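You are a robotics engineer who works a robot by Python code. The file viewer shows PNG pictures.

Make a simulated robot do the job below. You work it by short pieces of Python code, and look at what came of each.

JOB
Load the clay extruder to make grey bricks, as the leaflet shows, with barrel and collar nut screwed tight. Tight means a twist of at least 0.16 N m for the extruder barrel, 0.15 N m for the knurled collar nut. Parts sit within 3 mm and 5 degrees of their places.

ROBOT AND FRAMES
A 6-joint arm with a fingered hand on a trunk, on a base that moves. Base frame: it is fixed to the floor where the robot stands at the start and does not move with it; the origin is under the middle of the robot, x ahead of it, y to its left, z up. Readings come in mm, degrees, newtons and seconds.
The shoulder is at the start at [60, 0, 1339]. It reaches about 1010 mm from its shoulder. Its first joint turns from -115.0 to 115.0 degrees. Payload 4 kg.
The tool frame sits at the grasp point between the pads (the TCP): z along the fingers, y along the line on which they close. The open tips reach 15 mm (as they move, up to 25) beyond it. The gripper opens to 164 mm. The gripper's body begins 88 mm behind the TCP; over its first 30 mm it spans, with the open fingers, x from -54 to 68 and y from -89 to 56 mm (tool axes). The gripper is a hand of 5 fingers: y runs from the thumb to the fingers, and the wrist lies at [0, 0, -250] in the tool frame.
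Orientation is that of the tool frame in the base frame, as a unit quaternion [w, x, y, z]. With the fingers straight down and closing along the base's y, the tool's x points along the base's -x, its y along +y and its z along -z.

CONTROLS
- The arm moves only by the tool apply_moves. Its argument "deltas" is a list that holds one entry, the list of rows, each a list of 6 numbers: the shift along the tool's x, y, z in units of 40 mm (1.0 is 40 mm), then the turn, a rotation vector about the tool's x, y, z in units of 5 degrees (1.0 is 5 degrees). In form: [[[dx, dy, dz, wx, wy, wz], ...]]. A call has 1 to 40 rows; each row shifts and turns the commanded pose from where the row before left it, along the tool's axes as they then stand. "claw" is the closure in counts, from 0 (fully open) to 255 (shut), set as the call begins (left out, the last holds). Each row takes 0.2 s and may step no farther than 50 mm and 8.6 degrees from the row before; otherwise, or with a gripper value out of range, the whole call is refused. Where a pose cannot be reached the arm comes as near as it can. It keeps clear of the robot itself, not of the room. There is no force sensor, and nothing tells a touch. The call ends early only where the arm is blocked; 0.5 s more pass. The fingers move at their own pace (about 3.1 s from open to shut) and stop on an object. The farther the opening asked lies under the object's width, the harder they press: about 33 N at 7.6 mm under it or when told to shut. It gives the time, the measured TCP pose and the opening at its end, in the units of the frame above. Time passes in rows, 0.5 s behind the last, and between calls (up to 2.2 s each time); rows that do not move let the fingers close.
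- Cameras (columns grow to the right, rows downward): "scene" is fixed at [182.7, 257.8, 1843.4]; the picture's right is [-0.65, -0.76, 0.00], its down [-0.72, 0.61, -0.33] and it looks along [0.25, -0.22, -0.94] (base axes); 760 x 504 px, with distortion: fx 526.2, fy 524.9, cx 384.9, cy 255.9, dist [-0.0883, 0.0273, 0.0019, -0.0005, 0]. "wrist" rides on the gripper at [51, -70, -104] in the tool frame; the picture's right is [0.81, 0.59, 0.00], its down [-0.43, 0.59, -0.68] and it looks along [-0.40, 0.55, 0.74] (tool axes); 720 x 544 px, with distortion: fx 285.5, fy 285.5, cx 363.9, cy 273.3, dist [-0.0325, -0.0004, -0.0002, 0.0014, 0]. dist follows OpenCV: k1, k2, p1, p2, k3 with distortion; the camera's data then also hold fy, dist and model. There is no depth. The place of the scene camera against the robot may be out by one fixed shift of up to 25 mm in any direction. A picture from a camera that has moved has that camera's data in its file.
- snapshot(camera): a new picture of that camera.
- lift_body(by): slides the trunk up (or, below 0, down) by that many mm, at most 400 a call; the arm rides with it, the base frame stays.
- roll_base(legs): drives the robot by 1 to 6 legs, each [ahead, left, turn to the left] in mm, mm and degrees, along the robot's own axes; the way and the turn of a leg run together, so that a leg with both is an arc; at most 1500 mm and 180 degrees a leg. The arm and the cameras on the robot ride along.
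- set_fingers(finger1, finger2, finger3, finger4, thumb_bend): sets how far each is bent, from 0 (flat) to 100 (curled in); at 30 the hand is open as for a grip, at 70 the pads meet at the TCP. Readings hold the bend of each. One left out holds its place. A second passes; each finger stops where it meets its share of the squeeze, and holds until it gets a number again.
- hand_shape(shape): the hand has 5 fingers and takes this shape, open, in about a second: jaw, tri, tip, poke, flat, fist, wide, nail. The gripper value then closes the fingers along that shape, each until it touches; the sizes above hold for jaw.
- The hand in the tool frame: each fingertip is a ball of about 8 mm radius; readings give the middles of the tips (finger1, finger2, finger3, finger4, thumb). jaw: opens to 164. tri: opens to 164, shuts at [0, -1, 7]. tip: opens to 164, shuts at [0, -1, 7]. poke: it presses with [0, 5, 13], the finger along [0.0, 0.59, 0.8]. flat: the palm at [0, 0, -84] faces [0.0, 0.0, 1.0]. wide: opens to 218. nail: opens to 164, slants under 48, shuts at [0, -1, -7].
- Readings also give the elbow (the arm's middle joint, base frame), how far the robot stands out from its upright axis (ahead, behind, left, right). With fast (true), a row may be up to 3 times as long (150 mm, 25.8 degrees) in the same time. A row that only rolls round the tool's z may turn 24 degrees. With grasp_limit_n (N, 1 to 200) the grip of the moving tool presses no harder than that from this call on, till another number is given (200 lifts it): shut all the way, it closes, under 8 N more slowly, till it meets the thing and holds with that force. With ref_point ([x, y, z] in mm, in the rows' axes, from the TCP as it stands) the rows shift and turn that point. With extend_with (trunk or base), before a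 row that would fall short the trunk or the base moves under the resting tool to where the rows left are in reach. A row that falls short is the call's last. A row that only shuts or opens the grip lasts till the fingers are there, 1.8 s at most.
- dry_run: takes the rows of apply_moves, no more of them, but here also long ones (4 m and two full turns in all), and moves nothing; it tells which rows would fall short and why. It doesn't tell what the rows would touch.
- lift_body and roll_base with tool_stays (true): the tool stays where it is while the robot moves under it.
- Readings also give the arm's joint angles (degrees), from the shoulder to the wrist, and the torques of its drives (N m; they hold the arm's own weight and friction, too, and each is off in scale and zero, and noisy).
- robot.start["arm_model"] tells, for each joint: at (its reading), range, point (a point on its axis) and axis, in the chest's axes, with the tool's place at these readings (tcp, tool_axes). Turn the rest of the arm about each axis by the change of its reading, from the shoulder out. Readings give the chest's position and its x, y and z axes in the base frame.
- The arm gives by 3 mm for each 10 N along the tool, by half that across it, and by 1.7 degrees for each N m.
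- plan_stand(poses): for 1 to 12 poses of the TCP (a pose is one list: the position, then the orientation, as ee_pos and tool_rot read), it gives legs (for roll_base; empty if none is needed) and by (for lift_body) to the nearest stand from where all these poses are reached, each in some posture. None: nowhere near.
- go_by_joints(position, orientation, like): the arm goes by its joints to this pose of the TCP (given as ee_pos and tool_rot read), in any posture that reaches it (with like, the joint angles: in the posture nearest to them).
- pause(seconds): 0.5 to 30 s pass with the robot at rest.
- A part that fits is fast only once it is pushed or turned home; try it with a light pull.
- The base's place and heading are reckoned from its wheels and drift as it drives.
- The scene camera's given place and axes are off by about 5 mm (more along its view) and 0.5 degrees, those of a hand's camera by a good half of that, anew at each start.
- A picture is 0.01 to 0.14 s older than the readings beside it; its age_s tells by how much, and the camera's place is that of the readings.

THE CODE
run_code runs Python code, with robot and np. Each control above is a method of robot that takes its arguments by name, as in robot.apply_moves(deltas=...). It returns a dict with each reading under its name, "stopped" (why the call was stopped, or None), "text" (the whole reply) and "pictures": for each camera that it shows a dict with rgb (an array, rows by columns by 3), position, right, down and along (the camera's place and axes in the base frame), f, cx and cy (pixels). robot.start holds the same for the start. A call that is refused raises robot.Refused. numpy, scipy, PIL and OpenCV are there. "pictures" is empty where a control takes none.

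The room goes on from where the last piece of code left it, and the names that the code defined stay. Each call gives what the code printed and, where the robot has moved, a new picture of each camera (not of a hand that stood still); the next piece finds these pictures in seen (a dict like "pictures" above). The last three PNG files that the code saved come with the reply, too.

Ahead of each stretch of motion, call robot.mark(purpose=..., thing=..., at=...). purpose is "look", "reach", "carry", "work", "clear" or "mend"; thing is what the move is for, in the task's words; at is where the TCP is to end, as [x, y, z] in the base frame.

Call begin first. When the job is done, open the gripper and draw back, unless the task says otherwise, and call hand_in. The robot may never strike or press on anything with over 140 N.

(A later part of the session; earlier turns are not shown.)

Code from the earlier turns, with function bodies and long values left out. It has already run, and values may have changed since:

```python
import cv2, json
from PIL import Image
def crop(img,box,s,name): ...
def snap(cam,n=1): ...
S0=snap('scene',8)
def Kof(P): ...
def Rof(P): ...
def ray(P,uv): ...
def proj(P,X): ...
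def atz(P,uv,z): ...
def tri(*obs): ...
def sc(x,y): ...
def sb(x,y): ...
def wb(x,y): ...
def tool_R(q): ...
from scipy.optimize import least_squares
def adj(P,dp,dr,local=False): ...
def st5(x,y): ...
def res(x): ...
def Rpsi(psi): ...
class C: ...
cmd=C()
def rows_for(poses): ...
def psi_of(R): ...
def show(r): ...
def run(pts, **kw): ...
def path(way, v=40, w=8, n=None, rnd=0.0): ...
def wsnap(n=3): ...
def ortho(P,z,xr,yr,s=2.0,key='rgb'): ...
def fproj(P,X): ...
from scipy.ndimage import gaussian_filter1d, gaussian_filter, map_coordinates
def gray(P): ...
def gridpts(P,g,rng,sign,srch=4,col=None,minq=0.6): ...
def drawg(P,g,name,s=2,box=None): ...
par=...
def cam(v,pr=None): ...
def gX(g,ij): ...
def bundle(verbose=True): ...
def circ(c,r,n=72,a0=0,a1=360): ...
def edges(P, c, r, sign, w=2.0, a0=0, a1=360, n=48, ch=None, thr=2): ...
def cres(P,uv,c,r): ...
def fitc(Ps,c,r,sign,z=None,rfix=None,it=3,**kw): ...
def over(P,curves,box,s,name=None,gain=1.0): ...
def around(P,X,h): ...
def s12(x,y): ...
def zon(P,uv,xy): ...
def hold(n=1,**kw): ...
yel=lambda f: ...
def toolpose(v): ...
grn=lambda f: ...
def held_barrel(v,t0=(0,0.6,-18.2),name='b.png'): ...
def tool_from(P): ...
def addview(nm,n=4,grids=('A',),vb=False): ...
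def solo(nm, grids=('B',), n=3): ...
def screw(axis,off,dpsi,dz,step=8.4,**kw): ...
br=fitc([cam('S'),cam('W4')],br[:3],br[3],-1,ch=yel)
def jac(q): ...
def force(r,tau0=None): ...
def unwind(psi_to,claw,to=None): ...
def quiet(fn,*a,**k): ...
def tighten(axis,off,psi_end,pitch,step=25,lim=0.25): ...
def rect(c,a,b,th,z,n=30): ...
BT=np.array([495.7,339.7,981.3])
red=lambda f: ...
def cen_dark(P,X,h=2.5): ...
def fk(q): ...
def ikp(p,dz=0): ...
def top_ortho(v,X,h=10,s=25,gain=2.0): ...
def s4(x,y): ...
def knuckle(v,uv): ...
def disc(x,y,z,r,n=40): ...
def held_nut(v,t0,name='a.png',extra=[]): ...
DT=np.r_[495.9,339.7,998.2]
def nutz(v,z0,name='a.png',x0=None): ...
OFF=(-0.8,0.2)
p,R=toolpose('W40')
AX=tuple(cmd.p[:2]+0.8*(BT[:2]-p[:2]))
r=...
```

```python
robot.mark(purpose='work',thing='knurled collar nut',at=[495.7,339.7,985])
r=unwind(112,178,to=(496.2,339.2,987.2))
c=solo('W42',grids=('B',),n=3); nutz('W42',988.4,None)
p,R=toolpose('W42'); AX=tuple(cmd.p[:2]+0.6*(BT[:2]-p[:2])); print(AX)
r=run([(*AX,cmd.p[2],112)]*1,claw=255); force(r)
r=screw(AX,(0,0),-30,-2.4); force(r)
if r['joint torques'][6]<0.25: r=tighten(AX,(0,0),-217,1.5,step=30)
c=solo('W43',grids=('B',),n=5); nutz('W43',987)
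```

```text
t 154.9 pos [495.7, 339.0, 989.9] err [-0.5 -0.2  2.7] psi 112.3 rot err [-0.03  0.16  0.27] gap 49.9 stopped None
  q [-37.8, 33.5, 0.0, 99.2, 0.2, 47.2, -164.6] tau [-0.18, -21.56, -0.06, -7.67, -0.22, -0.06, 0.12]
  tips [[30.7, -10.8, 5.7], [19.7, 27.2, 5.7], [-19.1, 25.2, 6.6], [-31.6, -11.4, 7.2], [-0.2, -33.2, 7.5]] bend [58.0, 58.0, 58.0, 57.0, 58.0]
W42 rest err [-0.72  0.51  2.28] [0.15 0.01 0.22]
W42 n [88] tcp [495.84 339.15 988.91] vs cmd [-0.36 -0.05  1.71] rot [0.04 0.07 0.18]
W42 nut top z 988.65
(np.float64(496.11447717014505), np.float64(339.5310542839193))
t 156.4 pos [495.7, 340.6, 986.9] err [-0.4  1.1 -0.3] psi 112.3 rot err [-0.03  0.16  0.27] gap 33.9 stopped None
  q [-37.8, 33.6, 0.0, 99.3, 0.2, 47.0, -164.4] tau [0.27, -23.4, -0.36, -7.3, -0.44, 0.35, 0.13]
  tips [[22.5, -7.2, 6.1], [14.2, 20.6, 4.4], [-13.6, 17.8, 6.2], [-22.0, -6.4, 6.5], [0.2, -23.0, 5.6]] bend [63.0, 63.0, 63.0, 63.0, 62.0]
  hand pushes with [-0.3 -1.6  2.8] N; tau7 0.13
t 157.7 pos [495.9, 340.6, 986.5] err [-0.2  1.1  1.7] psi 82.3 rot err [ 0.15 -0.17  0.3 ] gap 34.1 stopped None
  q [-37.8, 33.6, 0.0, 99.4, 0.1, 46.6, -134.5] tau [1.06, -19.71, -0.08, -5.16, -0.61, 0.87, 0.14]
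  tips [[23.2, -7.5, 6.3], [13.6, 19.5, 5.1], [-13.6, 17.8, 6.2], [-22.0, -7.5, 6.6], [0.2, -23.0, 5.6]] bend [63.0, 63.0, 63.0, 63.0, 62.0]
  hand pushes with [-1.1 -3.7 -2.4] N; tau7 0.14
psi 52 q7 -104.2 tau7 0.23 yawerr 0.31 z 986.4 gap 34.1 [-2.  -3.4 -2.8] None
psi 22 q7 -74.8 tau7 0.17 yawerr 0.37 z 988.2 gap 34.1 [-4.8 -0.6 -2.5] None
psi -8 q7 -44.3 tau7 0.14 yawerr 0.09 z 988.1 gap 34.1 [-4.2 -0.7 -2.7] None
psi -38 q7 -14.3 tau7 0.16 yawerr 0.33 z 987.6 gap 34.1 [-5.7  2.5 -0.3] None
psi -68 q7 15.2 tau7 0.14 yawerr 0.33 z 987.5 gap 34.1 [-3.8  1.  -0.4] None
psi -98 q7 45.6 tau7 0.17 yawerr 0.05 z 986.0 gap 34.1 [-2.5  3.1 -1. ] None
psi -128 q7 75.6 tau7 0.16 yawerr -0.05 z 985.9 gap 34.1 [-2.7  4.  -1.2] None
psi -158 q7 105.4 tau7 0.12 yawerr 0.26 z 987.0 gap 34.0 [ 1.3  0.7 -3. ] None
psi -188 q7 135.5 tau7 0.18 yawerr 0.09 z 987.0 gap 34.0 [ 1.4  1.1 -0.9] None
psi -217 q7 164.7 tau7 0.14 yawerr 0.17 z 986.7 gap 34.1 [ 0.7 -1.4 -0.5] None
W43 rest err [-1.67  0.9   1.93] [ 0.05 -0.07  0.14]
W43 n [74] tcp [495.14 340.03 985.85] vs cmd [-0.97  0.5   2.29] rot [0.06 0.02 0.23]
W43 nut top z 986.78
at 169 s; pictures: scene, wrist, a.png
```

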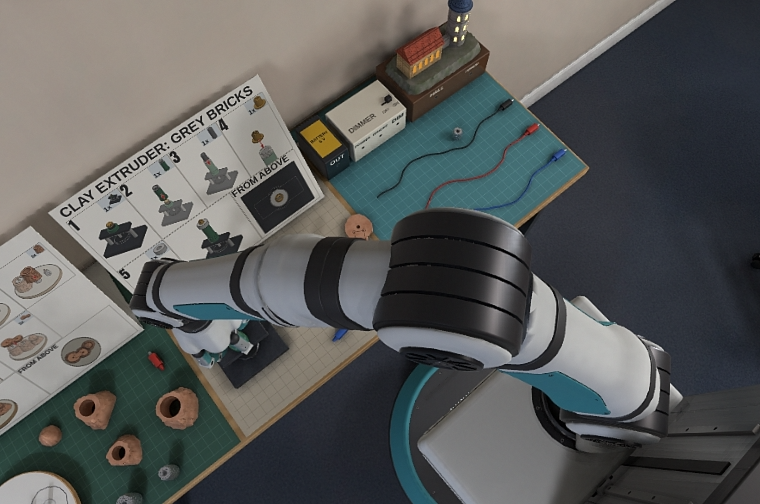

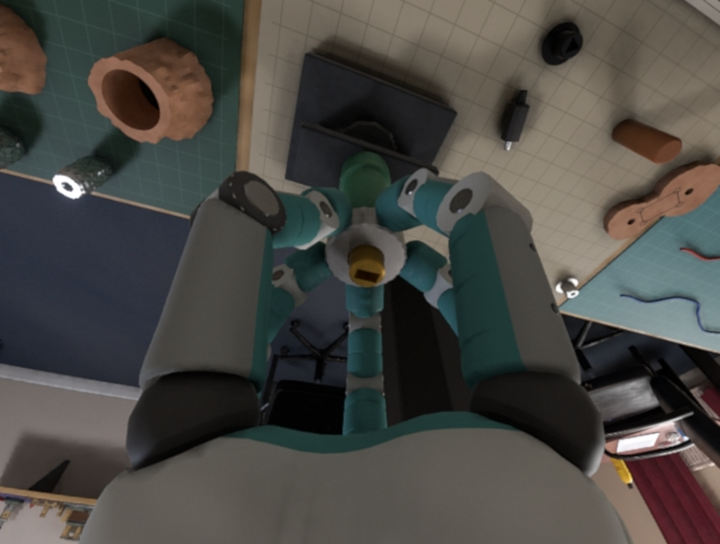

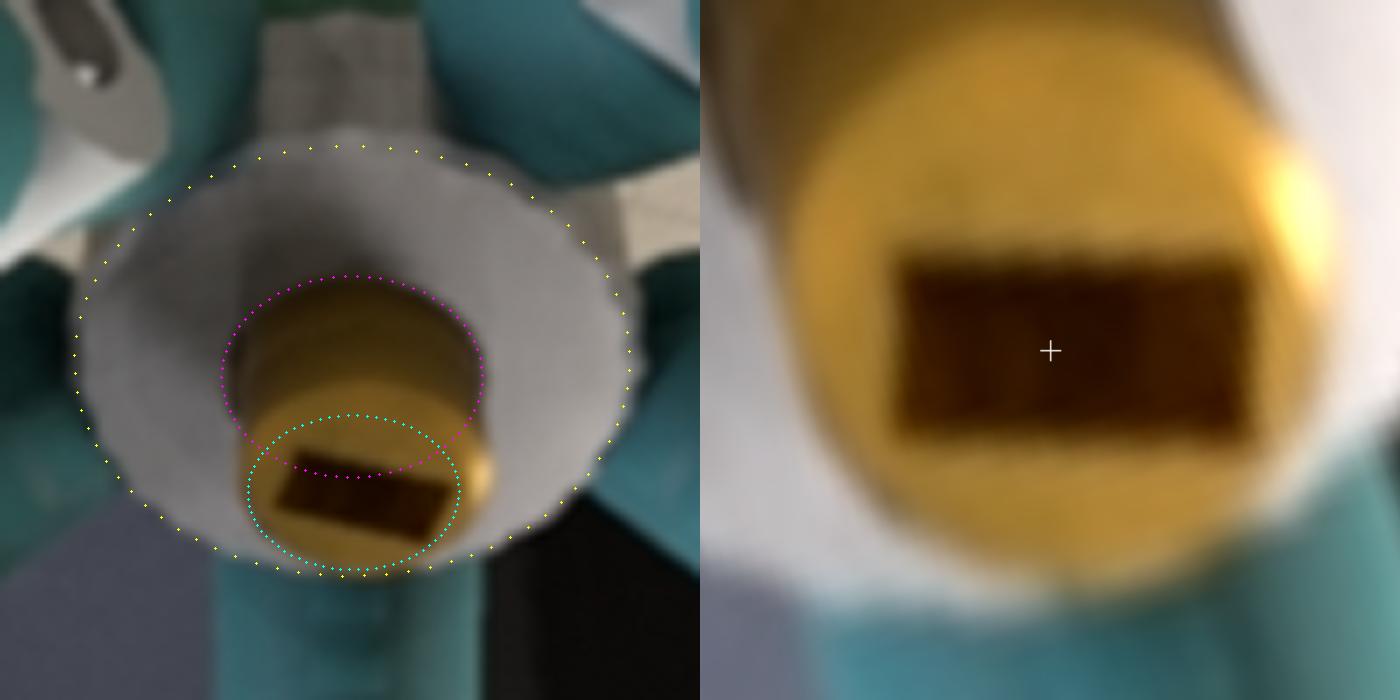

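```python
robot.mark(purpose='work',thing='knurled collar nut',at=[495.7,339.7,985])
r=unwind(40,178,to=(496.3,339.2,984.2))
c=solo('W44',grids=('B',),n=3); nutz('W44',987,None)
p,R=toolpose('W44'); AX=tuple(cmd.p[:2]+0.6*(BT[:2]-p[:2])); print(AX)
r=run([(*AX,cmd.p[2],40)]*1,claw=255); force(r)
r=screw(AX,(0,0),-22,-1.8); force(r)
if r['joint torques'][6]<0.27: r=tighten(AX,(0,0),-217,1.5,step=22,lim=0.27)
c=solo('W45',grids=('B',),n=5); nutz('W45',986.5)
```

```text
t 173.1 pos [494.8, 339.2, 986.5] err [-1.5  0.   2.3] psi 40.2 rot err [0.18 0.19 0.24] gap 50.9 stopped None
  q [-37.7, 33.6, 0.0, 99.4, 0.3, 46.8, -92.8] tau [-0.16, -21.23, 0.1, -6.96, -0.2, 0.1, 0.09]
  tips [[31.7, -9.8, 6.5], [19.8, 26.8, 6.8], [-19.0, 26.0, 6.2], [-32.5, -11.1, 6.6], [-0.1, -33.2, 6.4]] bend [58.0, 58.0, 58.0, 58.0, 58.0]
W44 rest err [-0.28 -0.37  3.54] [0.22 0.01 0.19]
W44 n [50] tcp [495.36 338.81 986.87] vs cmd [-0.94 -0.39  2.67] rot [0.23 0.04 0.21]
W44 nut top z 986.69
(np.float64(496.50221090198596), np.float64(339.7322779631189))
t 175.2 pos [496.0, 339.6, 985.1] err [-0.5 -0.1  0.9] psi 40.2 rot err [0.14 0.29 0.24] gap 34.2 stopped None
  q [-37.7, 33.8, 0.0, 99.3, 0.3, 46.8, -92.8] tau [-0.3, -24.49, 0.38, -9.37, -0.09, -0.03, 0.19]
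  tips [[21.9, -6.9, 6.3], [13.0, 18.8, 6.1], [-12.8, 18.6, 6.1], [-22.0, -7.5, 6.9], [-0.2, -23.0, 6.0]] bend [63.0, 63.0, 63.0, 63.0, 62.0]
  hand pushes with [0.1 0.6 4.9] N; tau7 0.19
t 176.2 pos [495.9, 339.6, 984.9] err [-0.6 -0.1  2.5] psi 18.1 rot err [-0.24  0.08  0.06] gap 34.2 stopped None
  q [-37.8, 33.9, 0.0, 99.3, -0.1, 46.9, -70.2] tau [-0.3, -24.17, 0.38, -7.81, -0.43, 0.24, 0.08]
  tips [[21.9, -6.9, 6.3], [14.5, 18.8, 6.0], [-12.8, 18.6, 6.1], [-22.0, -7.5, 6.9], [-0.2, -23.0, 6.0]] bend [63.0, 63.0, 63.0, 63.0, 62.0]
  hand pushes with [-0.3 -1.   3.9] N; tau7 0.08
psi -4 q7 -48.8 tau7 0.16 yawerr 0.33 z 984.7 gap 34.2 [0.8 0.  2.5] None
psi -26 q7 -27.0 tau7 0.15 yawerr 0.46 z 984.7 gap 34.2 [0.9 0.1 2.7] None
psi -48 q7 -4.4 tau7 0.15 yawerr 0.35 z 984.6 gap 34.2 [-0.4 -1.2  2.9] None
psi -70 q7 17.1 tau7 0.18 yawerr 0.68 z 984.7 gap 34.2 [-0.1  0.8  2.2] None
psi -92 q7 39.0 tau7 0.34 yawerr 0.38 z 984.7 gap 33.8 [0.8 2.4 2.3] None
W45 rest err [-0.78 -1.38  4.82] [0.11 0.11 0.48]
W45 n [65] tcp [495.99 339.68 984.86] vs cmd [-0.52 -0.05  2.92] rot [0.17 0.13 0.46]
W45 nut top z 987.02
at 181 s; pictures: scene, wrist, a.png
```

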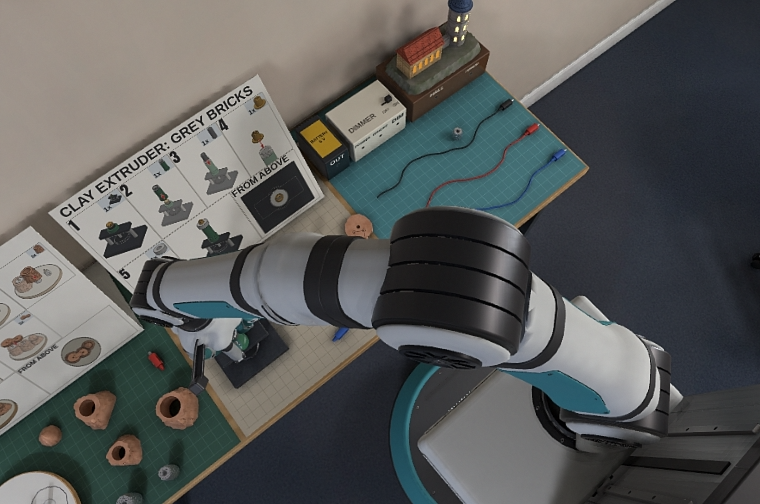

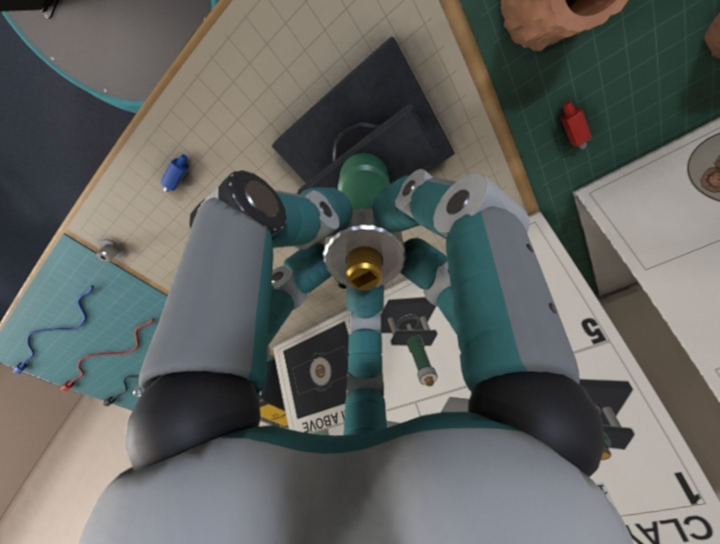

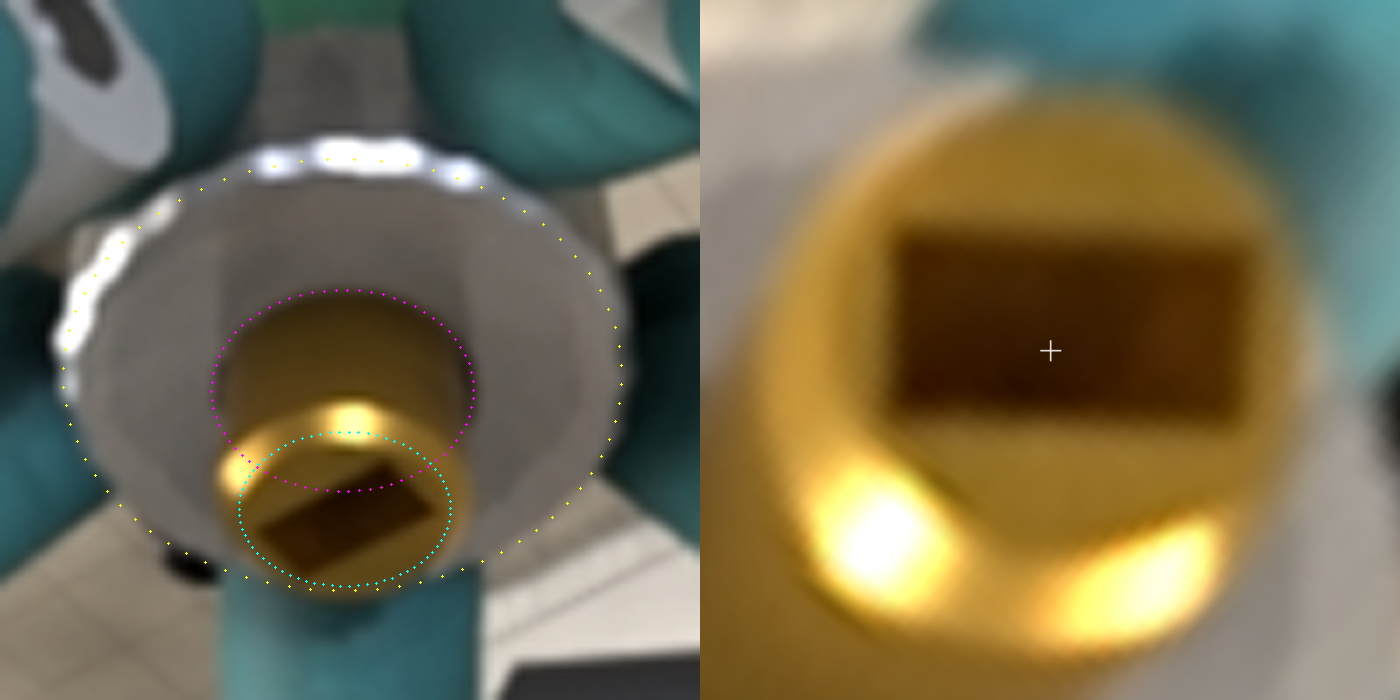

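```python
r=screw(AX,(0,0),-6,-0.02,step=3); force(r)
c=solo('W46',grids=('B',),n=6); nutz('W46',986.5)
def slot_ang(v):
    P=cam(v); gray(P); s=25; O=ortho(P,998.4,(DT[0]-8,DT[0]+8),(DT[1]-8.4,DT[1]+7.6),s,'g').astype(float)
    cols=np.arange(200-85,200+85,4); g=gaussian_filter(O,(3,3)); d=np.gradient(g,axis=0)
    top=np.argmin(d[100:190][:,cols],axis=0); bot=np.argmax(d[200:300][:,cols],axis=0)
    return [round(-np.degrees(np.arctan(np.polyfit(cols,e,1)[0])),1) for e in (top,bot)]
for v in ('W30','W38','W39','W41','W43','W44','W45','W46'): print(v,slot_ang(v))
im=np.clip(ortho(c,830,(420,570),(250,420),4)*1.6,0,255).astype(np.uint8)
for X in rect(br[:2],51,62,-1.3,830): cv2.circle(im,(int((420-X[1])*4),int((570-X[0])*4)),1,(255,255,0),-1)
Image.fromarray(im).save('b.png')
```

```text
t 181.4 pos [496.7, 340.3, 984.7] err [0.2 0.6 2.8] psi -97.2 rot err [-0.06  0.25  0.78] gap 33.8 stopped None
  q [-37.7, 34.0, 0.0, 99.2, 0.3, 46.9, 44.7] tau [-0.26, -25.18, 0.18, -9.55, 0.27, -0.42, 0.38]
  tips [[22.7, -8.3, 6.1], [15.2, 18.0, 6.2], [-13.8, 18.7, 6.0], [-22.1, -7.0, 5.8], [-0.2, -23.0, 6.0]] bend [63.0, 63.0, 63.0, 63.0, 62.0]
  hand pushes with [0.6 2.3 4.8] N; tau7 0.38
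W46 rest err [-2.08 -1.03  4.18] [0.03 0.34 0.79]
W46 n [62] tcp [495.98 339.81 984.84] vs cmd [-0.53  0.08  2.92] rot [0.03 0.3  0.84]
W46 nut top z 986.94
W30 [np.float64(4.0), np.float64(-1.8)]
W38 [np.float64(-0.5), np.float64(-0.8)]
W39 [np.float64(-0.4), np.float64(-1.0)]
W41 [np.float64(-0.3), np.float64(-0.0)]
W43 [np.float64(-1.1), np.float64(-1.2)]
W44 [np.float64(-1.2), np.float64(-0.8)]
W45 [np.float64(-3.9), np.float64(-2.3)]
W46 [np.float64(-3.3), np.float64(-1.2)]
at 181 s; pictures: scene, wrist, a.png, b.png
```

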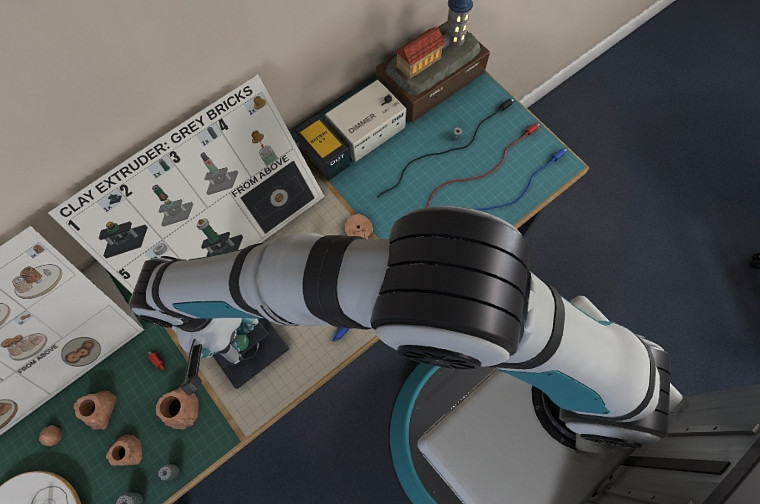

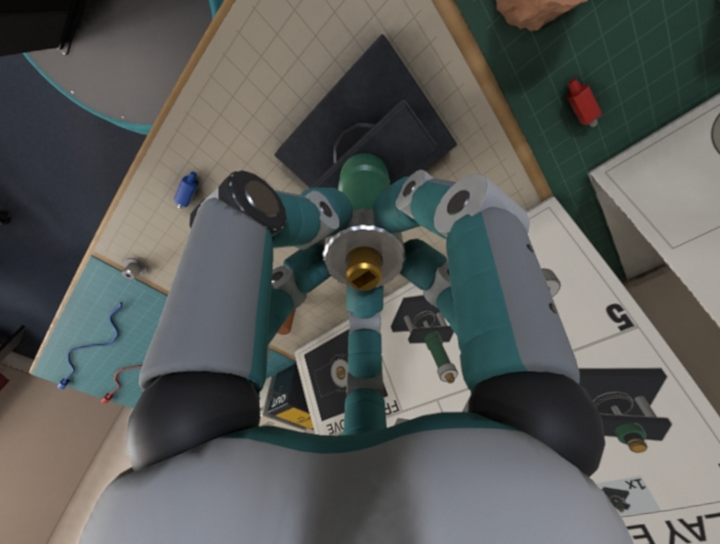

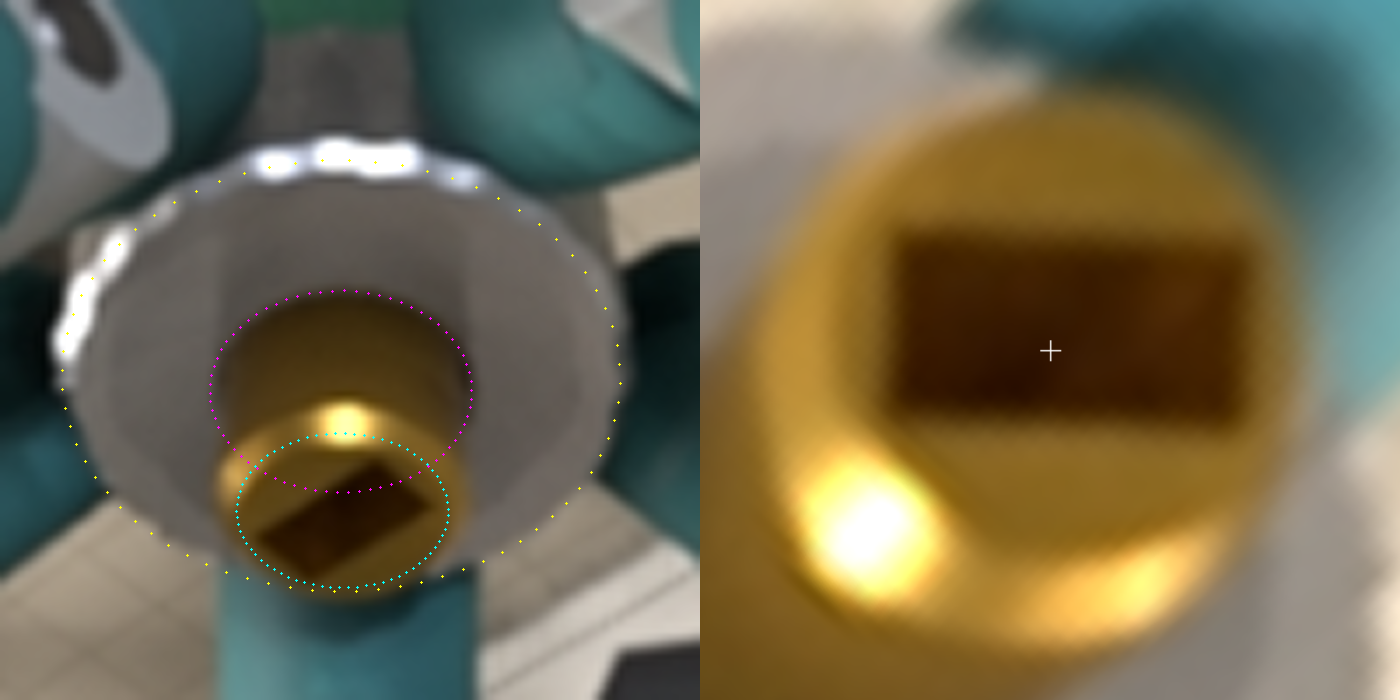

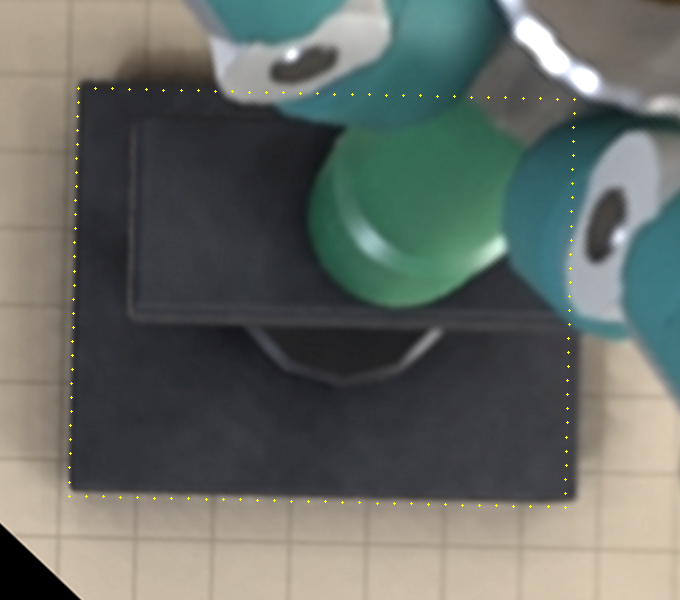

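```python
r=screw(AX,(0,0),-6,-0.02,step=3); force(r)
c=solo('W47',grids=('B',),n=6); nutz('W47',986.5); print(slot_ang('W47'))
```

```text
t 182.2 pos [496.7, 340.4, 984.6] err [0.2 0.7 2.7] psi -102.9 rot err [0.04 0.32 1.09] gap 33.8 stopped None
  q [-37.8, 34.1, 0.0, 99.0, 0.3, 47.0, 50.5] tau [-2.16, -24.07, -0.08, -8.97, 0.54, -0.36, 0.38]
  tips [[22.7, -8.3, 6.1], [15.2, 18.0, 6.2], [-14.0, 19.1, 5.7], [-22.1, -7.0, 5.8], [-0.2, -23.0, 6.0]] bend [63.0, 63.0, 63.0, 63.0, 62.0]
  hand pushes with [-1.  4.  3.] N; tau7 0.38
W47 rest err [ 0.15 -0.04  3.05] [-0.08  0.35  0.99]
W47 n [53] tcp [495.96 339.88 984.71] vs cmd [-0.54  0.14  2.8 ] rot [-0.06  0.39  1.06]
W47 nut top z 986.78
[np.float64(-2.5), np.float64(-2.3)]
at 182 s; pictures: scene, wrist, a.png
```

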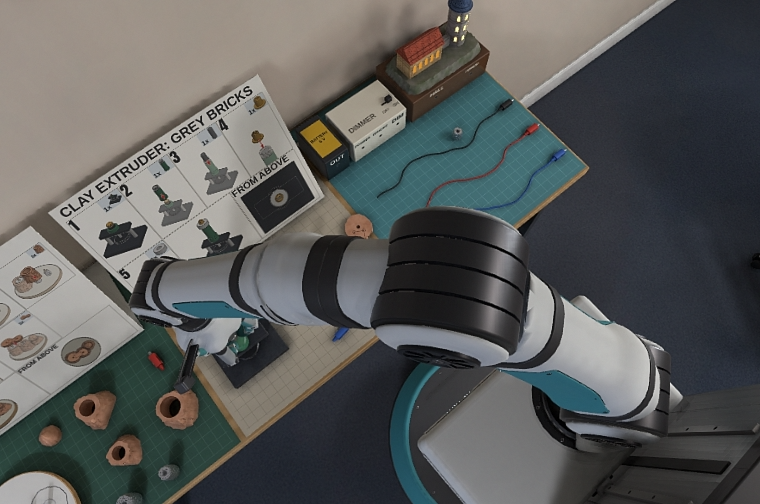

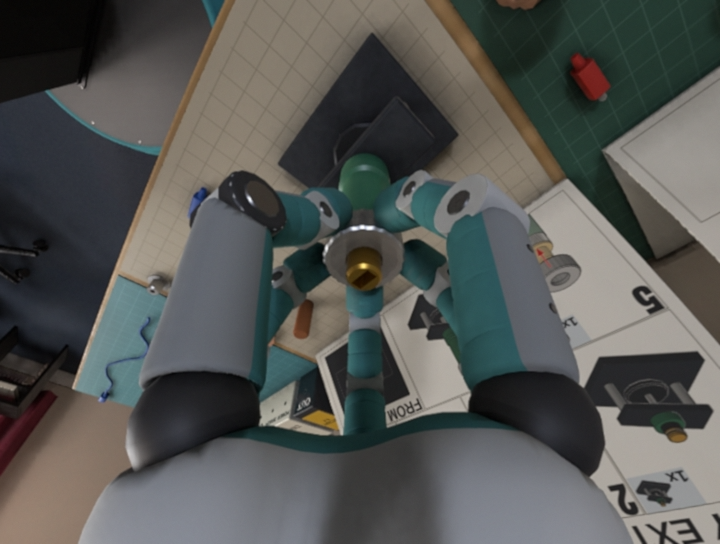

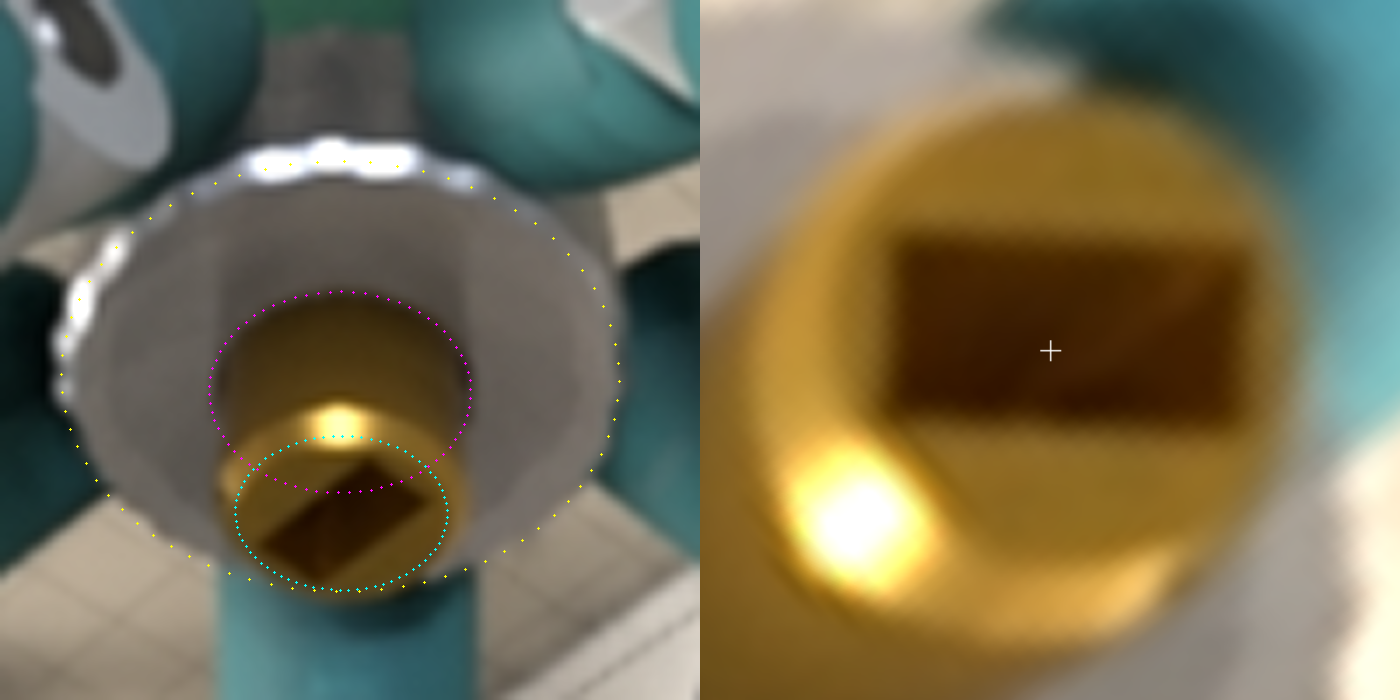

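```python
cmd.p=cmd.p+[0,0,2.5]
robot.mark(purpose='clear',thing='knurled collar nut',at=[420,110,1120])
x,y,z=cmd.p; ps=cmd.psi
pts=[(x,y,z+0.1*k,ps) for k in (1,2,3)]+path([(x,y,1075,ps),(420,110,1120,ps+25)],v=38,rnd=0.8)
r=run(pts,claw=0)
SF=snap('scene',6); WF=wsnap(4)
cF=adj(SF,par['S'][:3],par['S'][3:])
over(cF,[],(195,295,300,400),9,'a.png',1.4)
d=np.abs(SF['f32']/SF['f32'].mean()-S0['f32']/S0['f32'].mean()).mean(axis=2)
Image.fromarray(np.vstack([np.clip(d*400,0,255).astype(np.uint8)])).resize((1520,1008)).save('b.png')
```

```text
t 188.7 pos [420.7, 109.2, 1121.4] err [ 0.7 -0.8  1.4] psi -78.6 rot err [-0.18  0.15  0.45] gap 163.8 stopped None
  q [-16.8, -3.0, 0.0, 127.4, 0.0, 55.7, 5.4] tau [-0.05, -10.04, 0.27, -8.45, -0.11, 0.09, 0.09]
  tips [[86.7, -28.1, 7.1], [53.4, 73.3, 7.3], [-53.7, 73.5, 7.2], [-85.8, -27.8, 7.1], [-0.3, -90.1, 7.0]] bend [30.0, 30.0, 30.0, 30.0, 30.0]
at 189 s; pictures: scene, wrist, a.png, b.png
```

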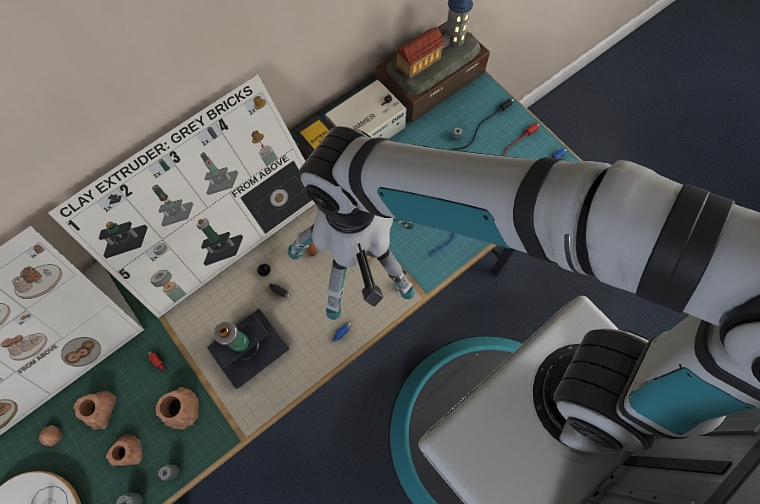

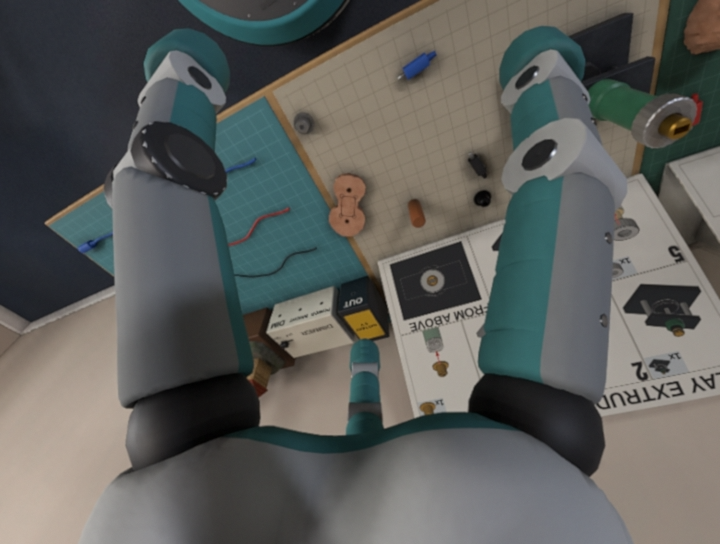

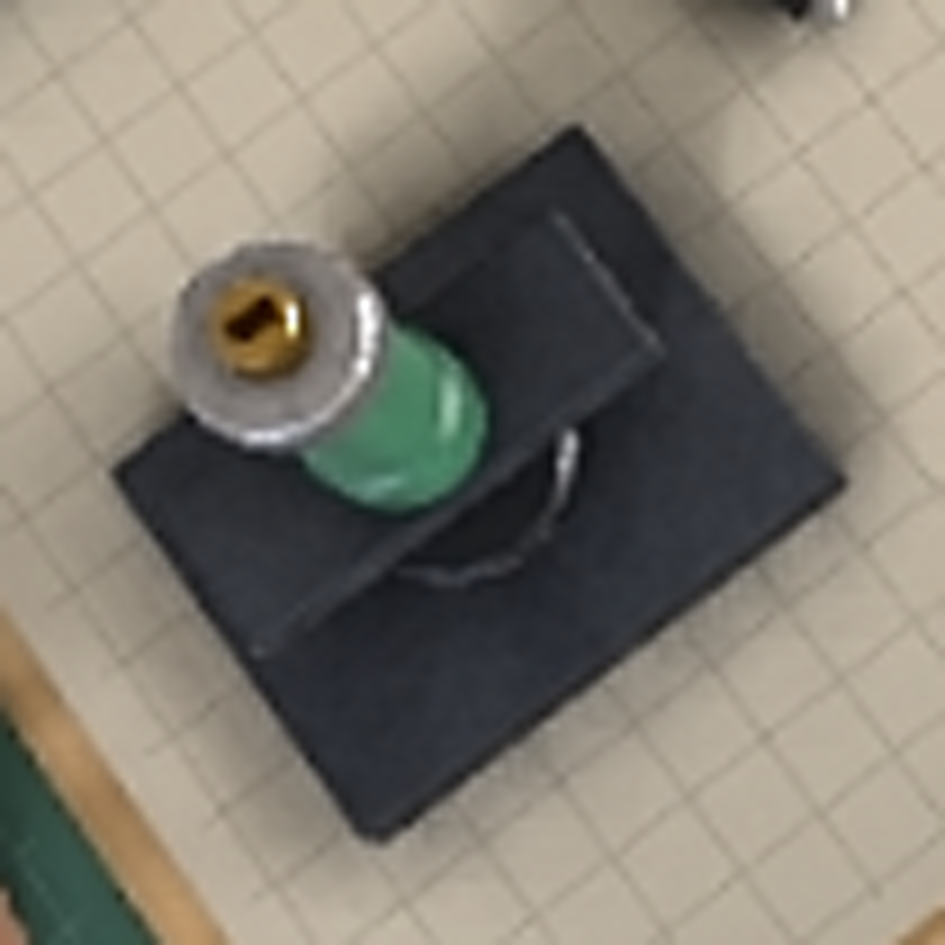

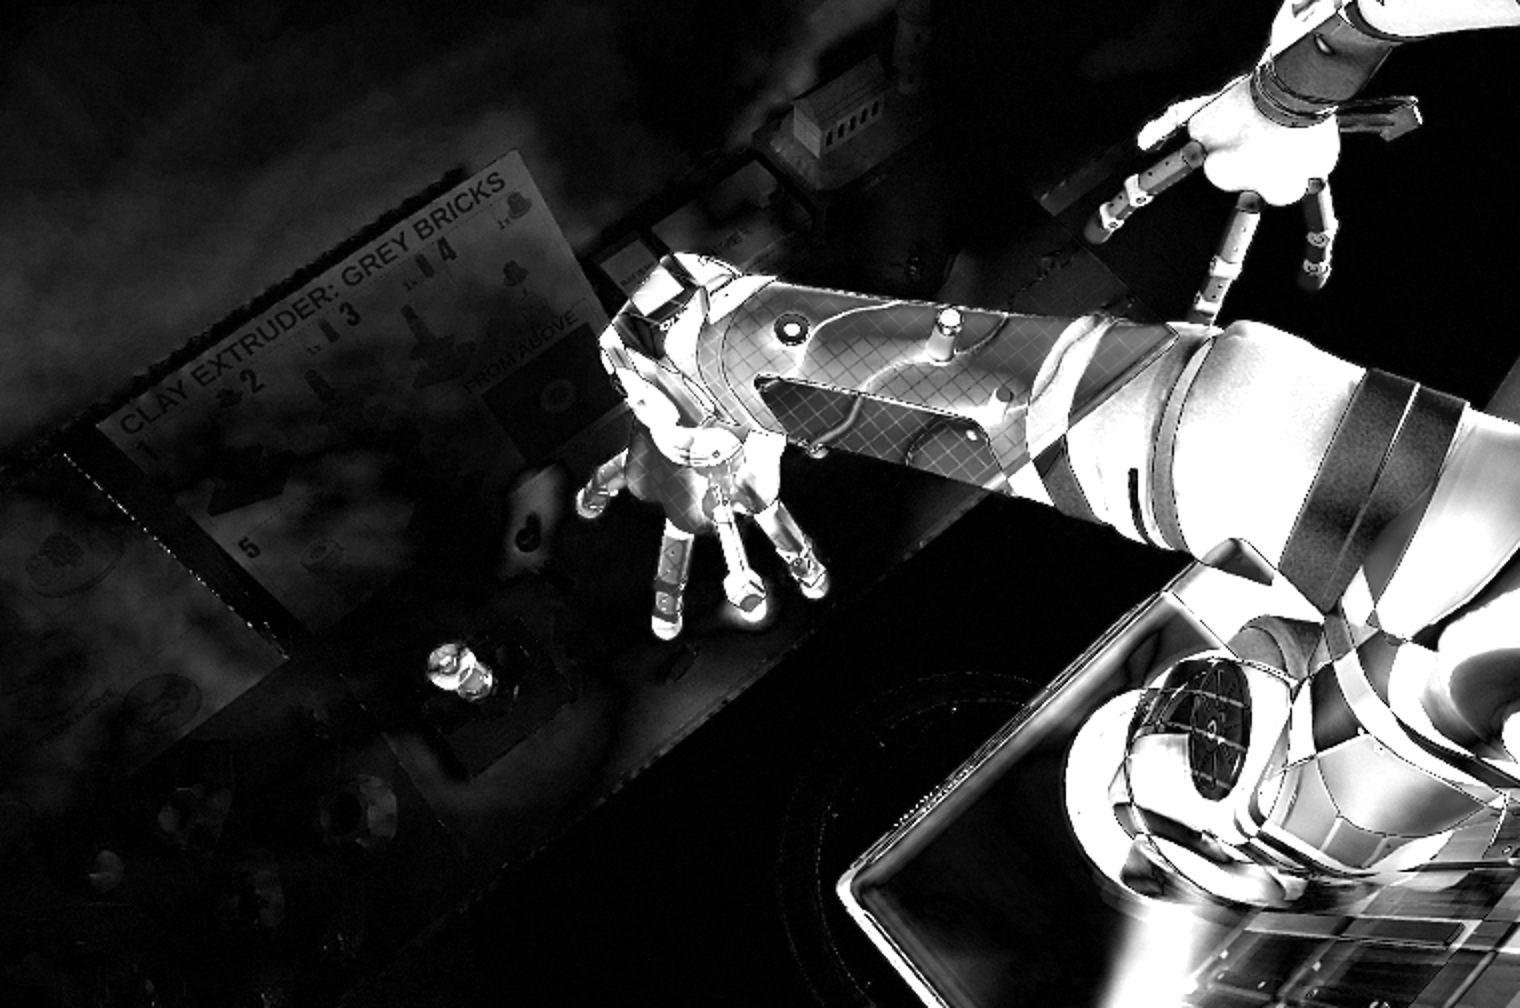

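Request:
hand_in()

```text
Handed in.
```

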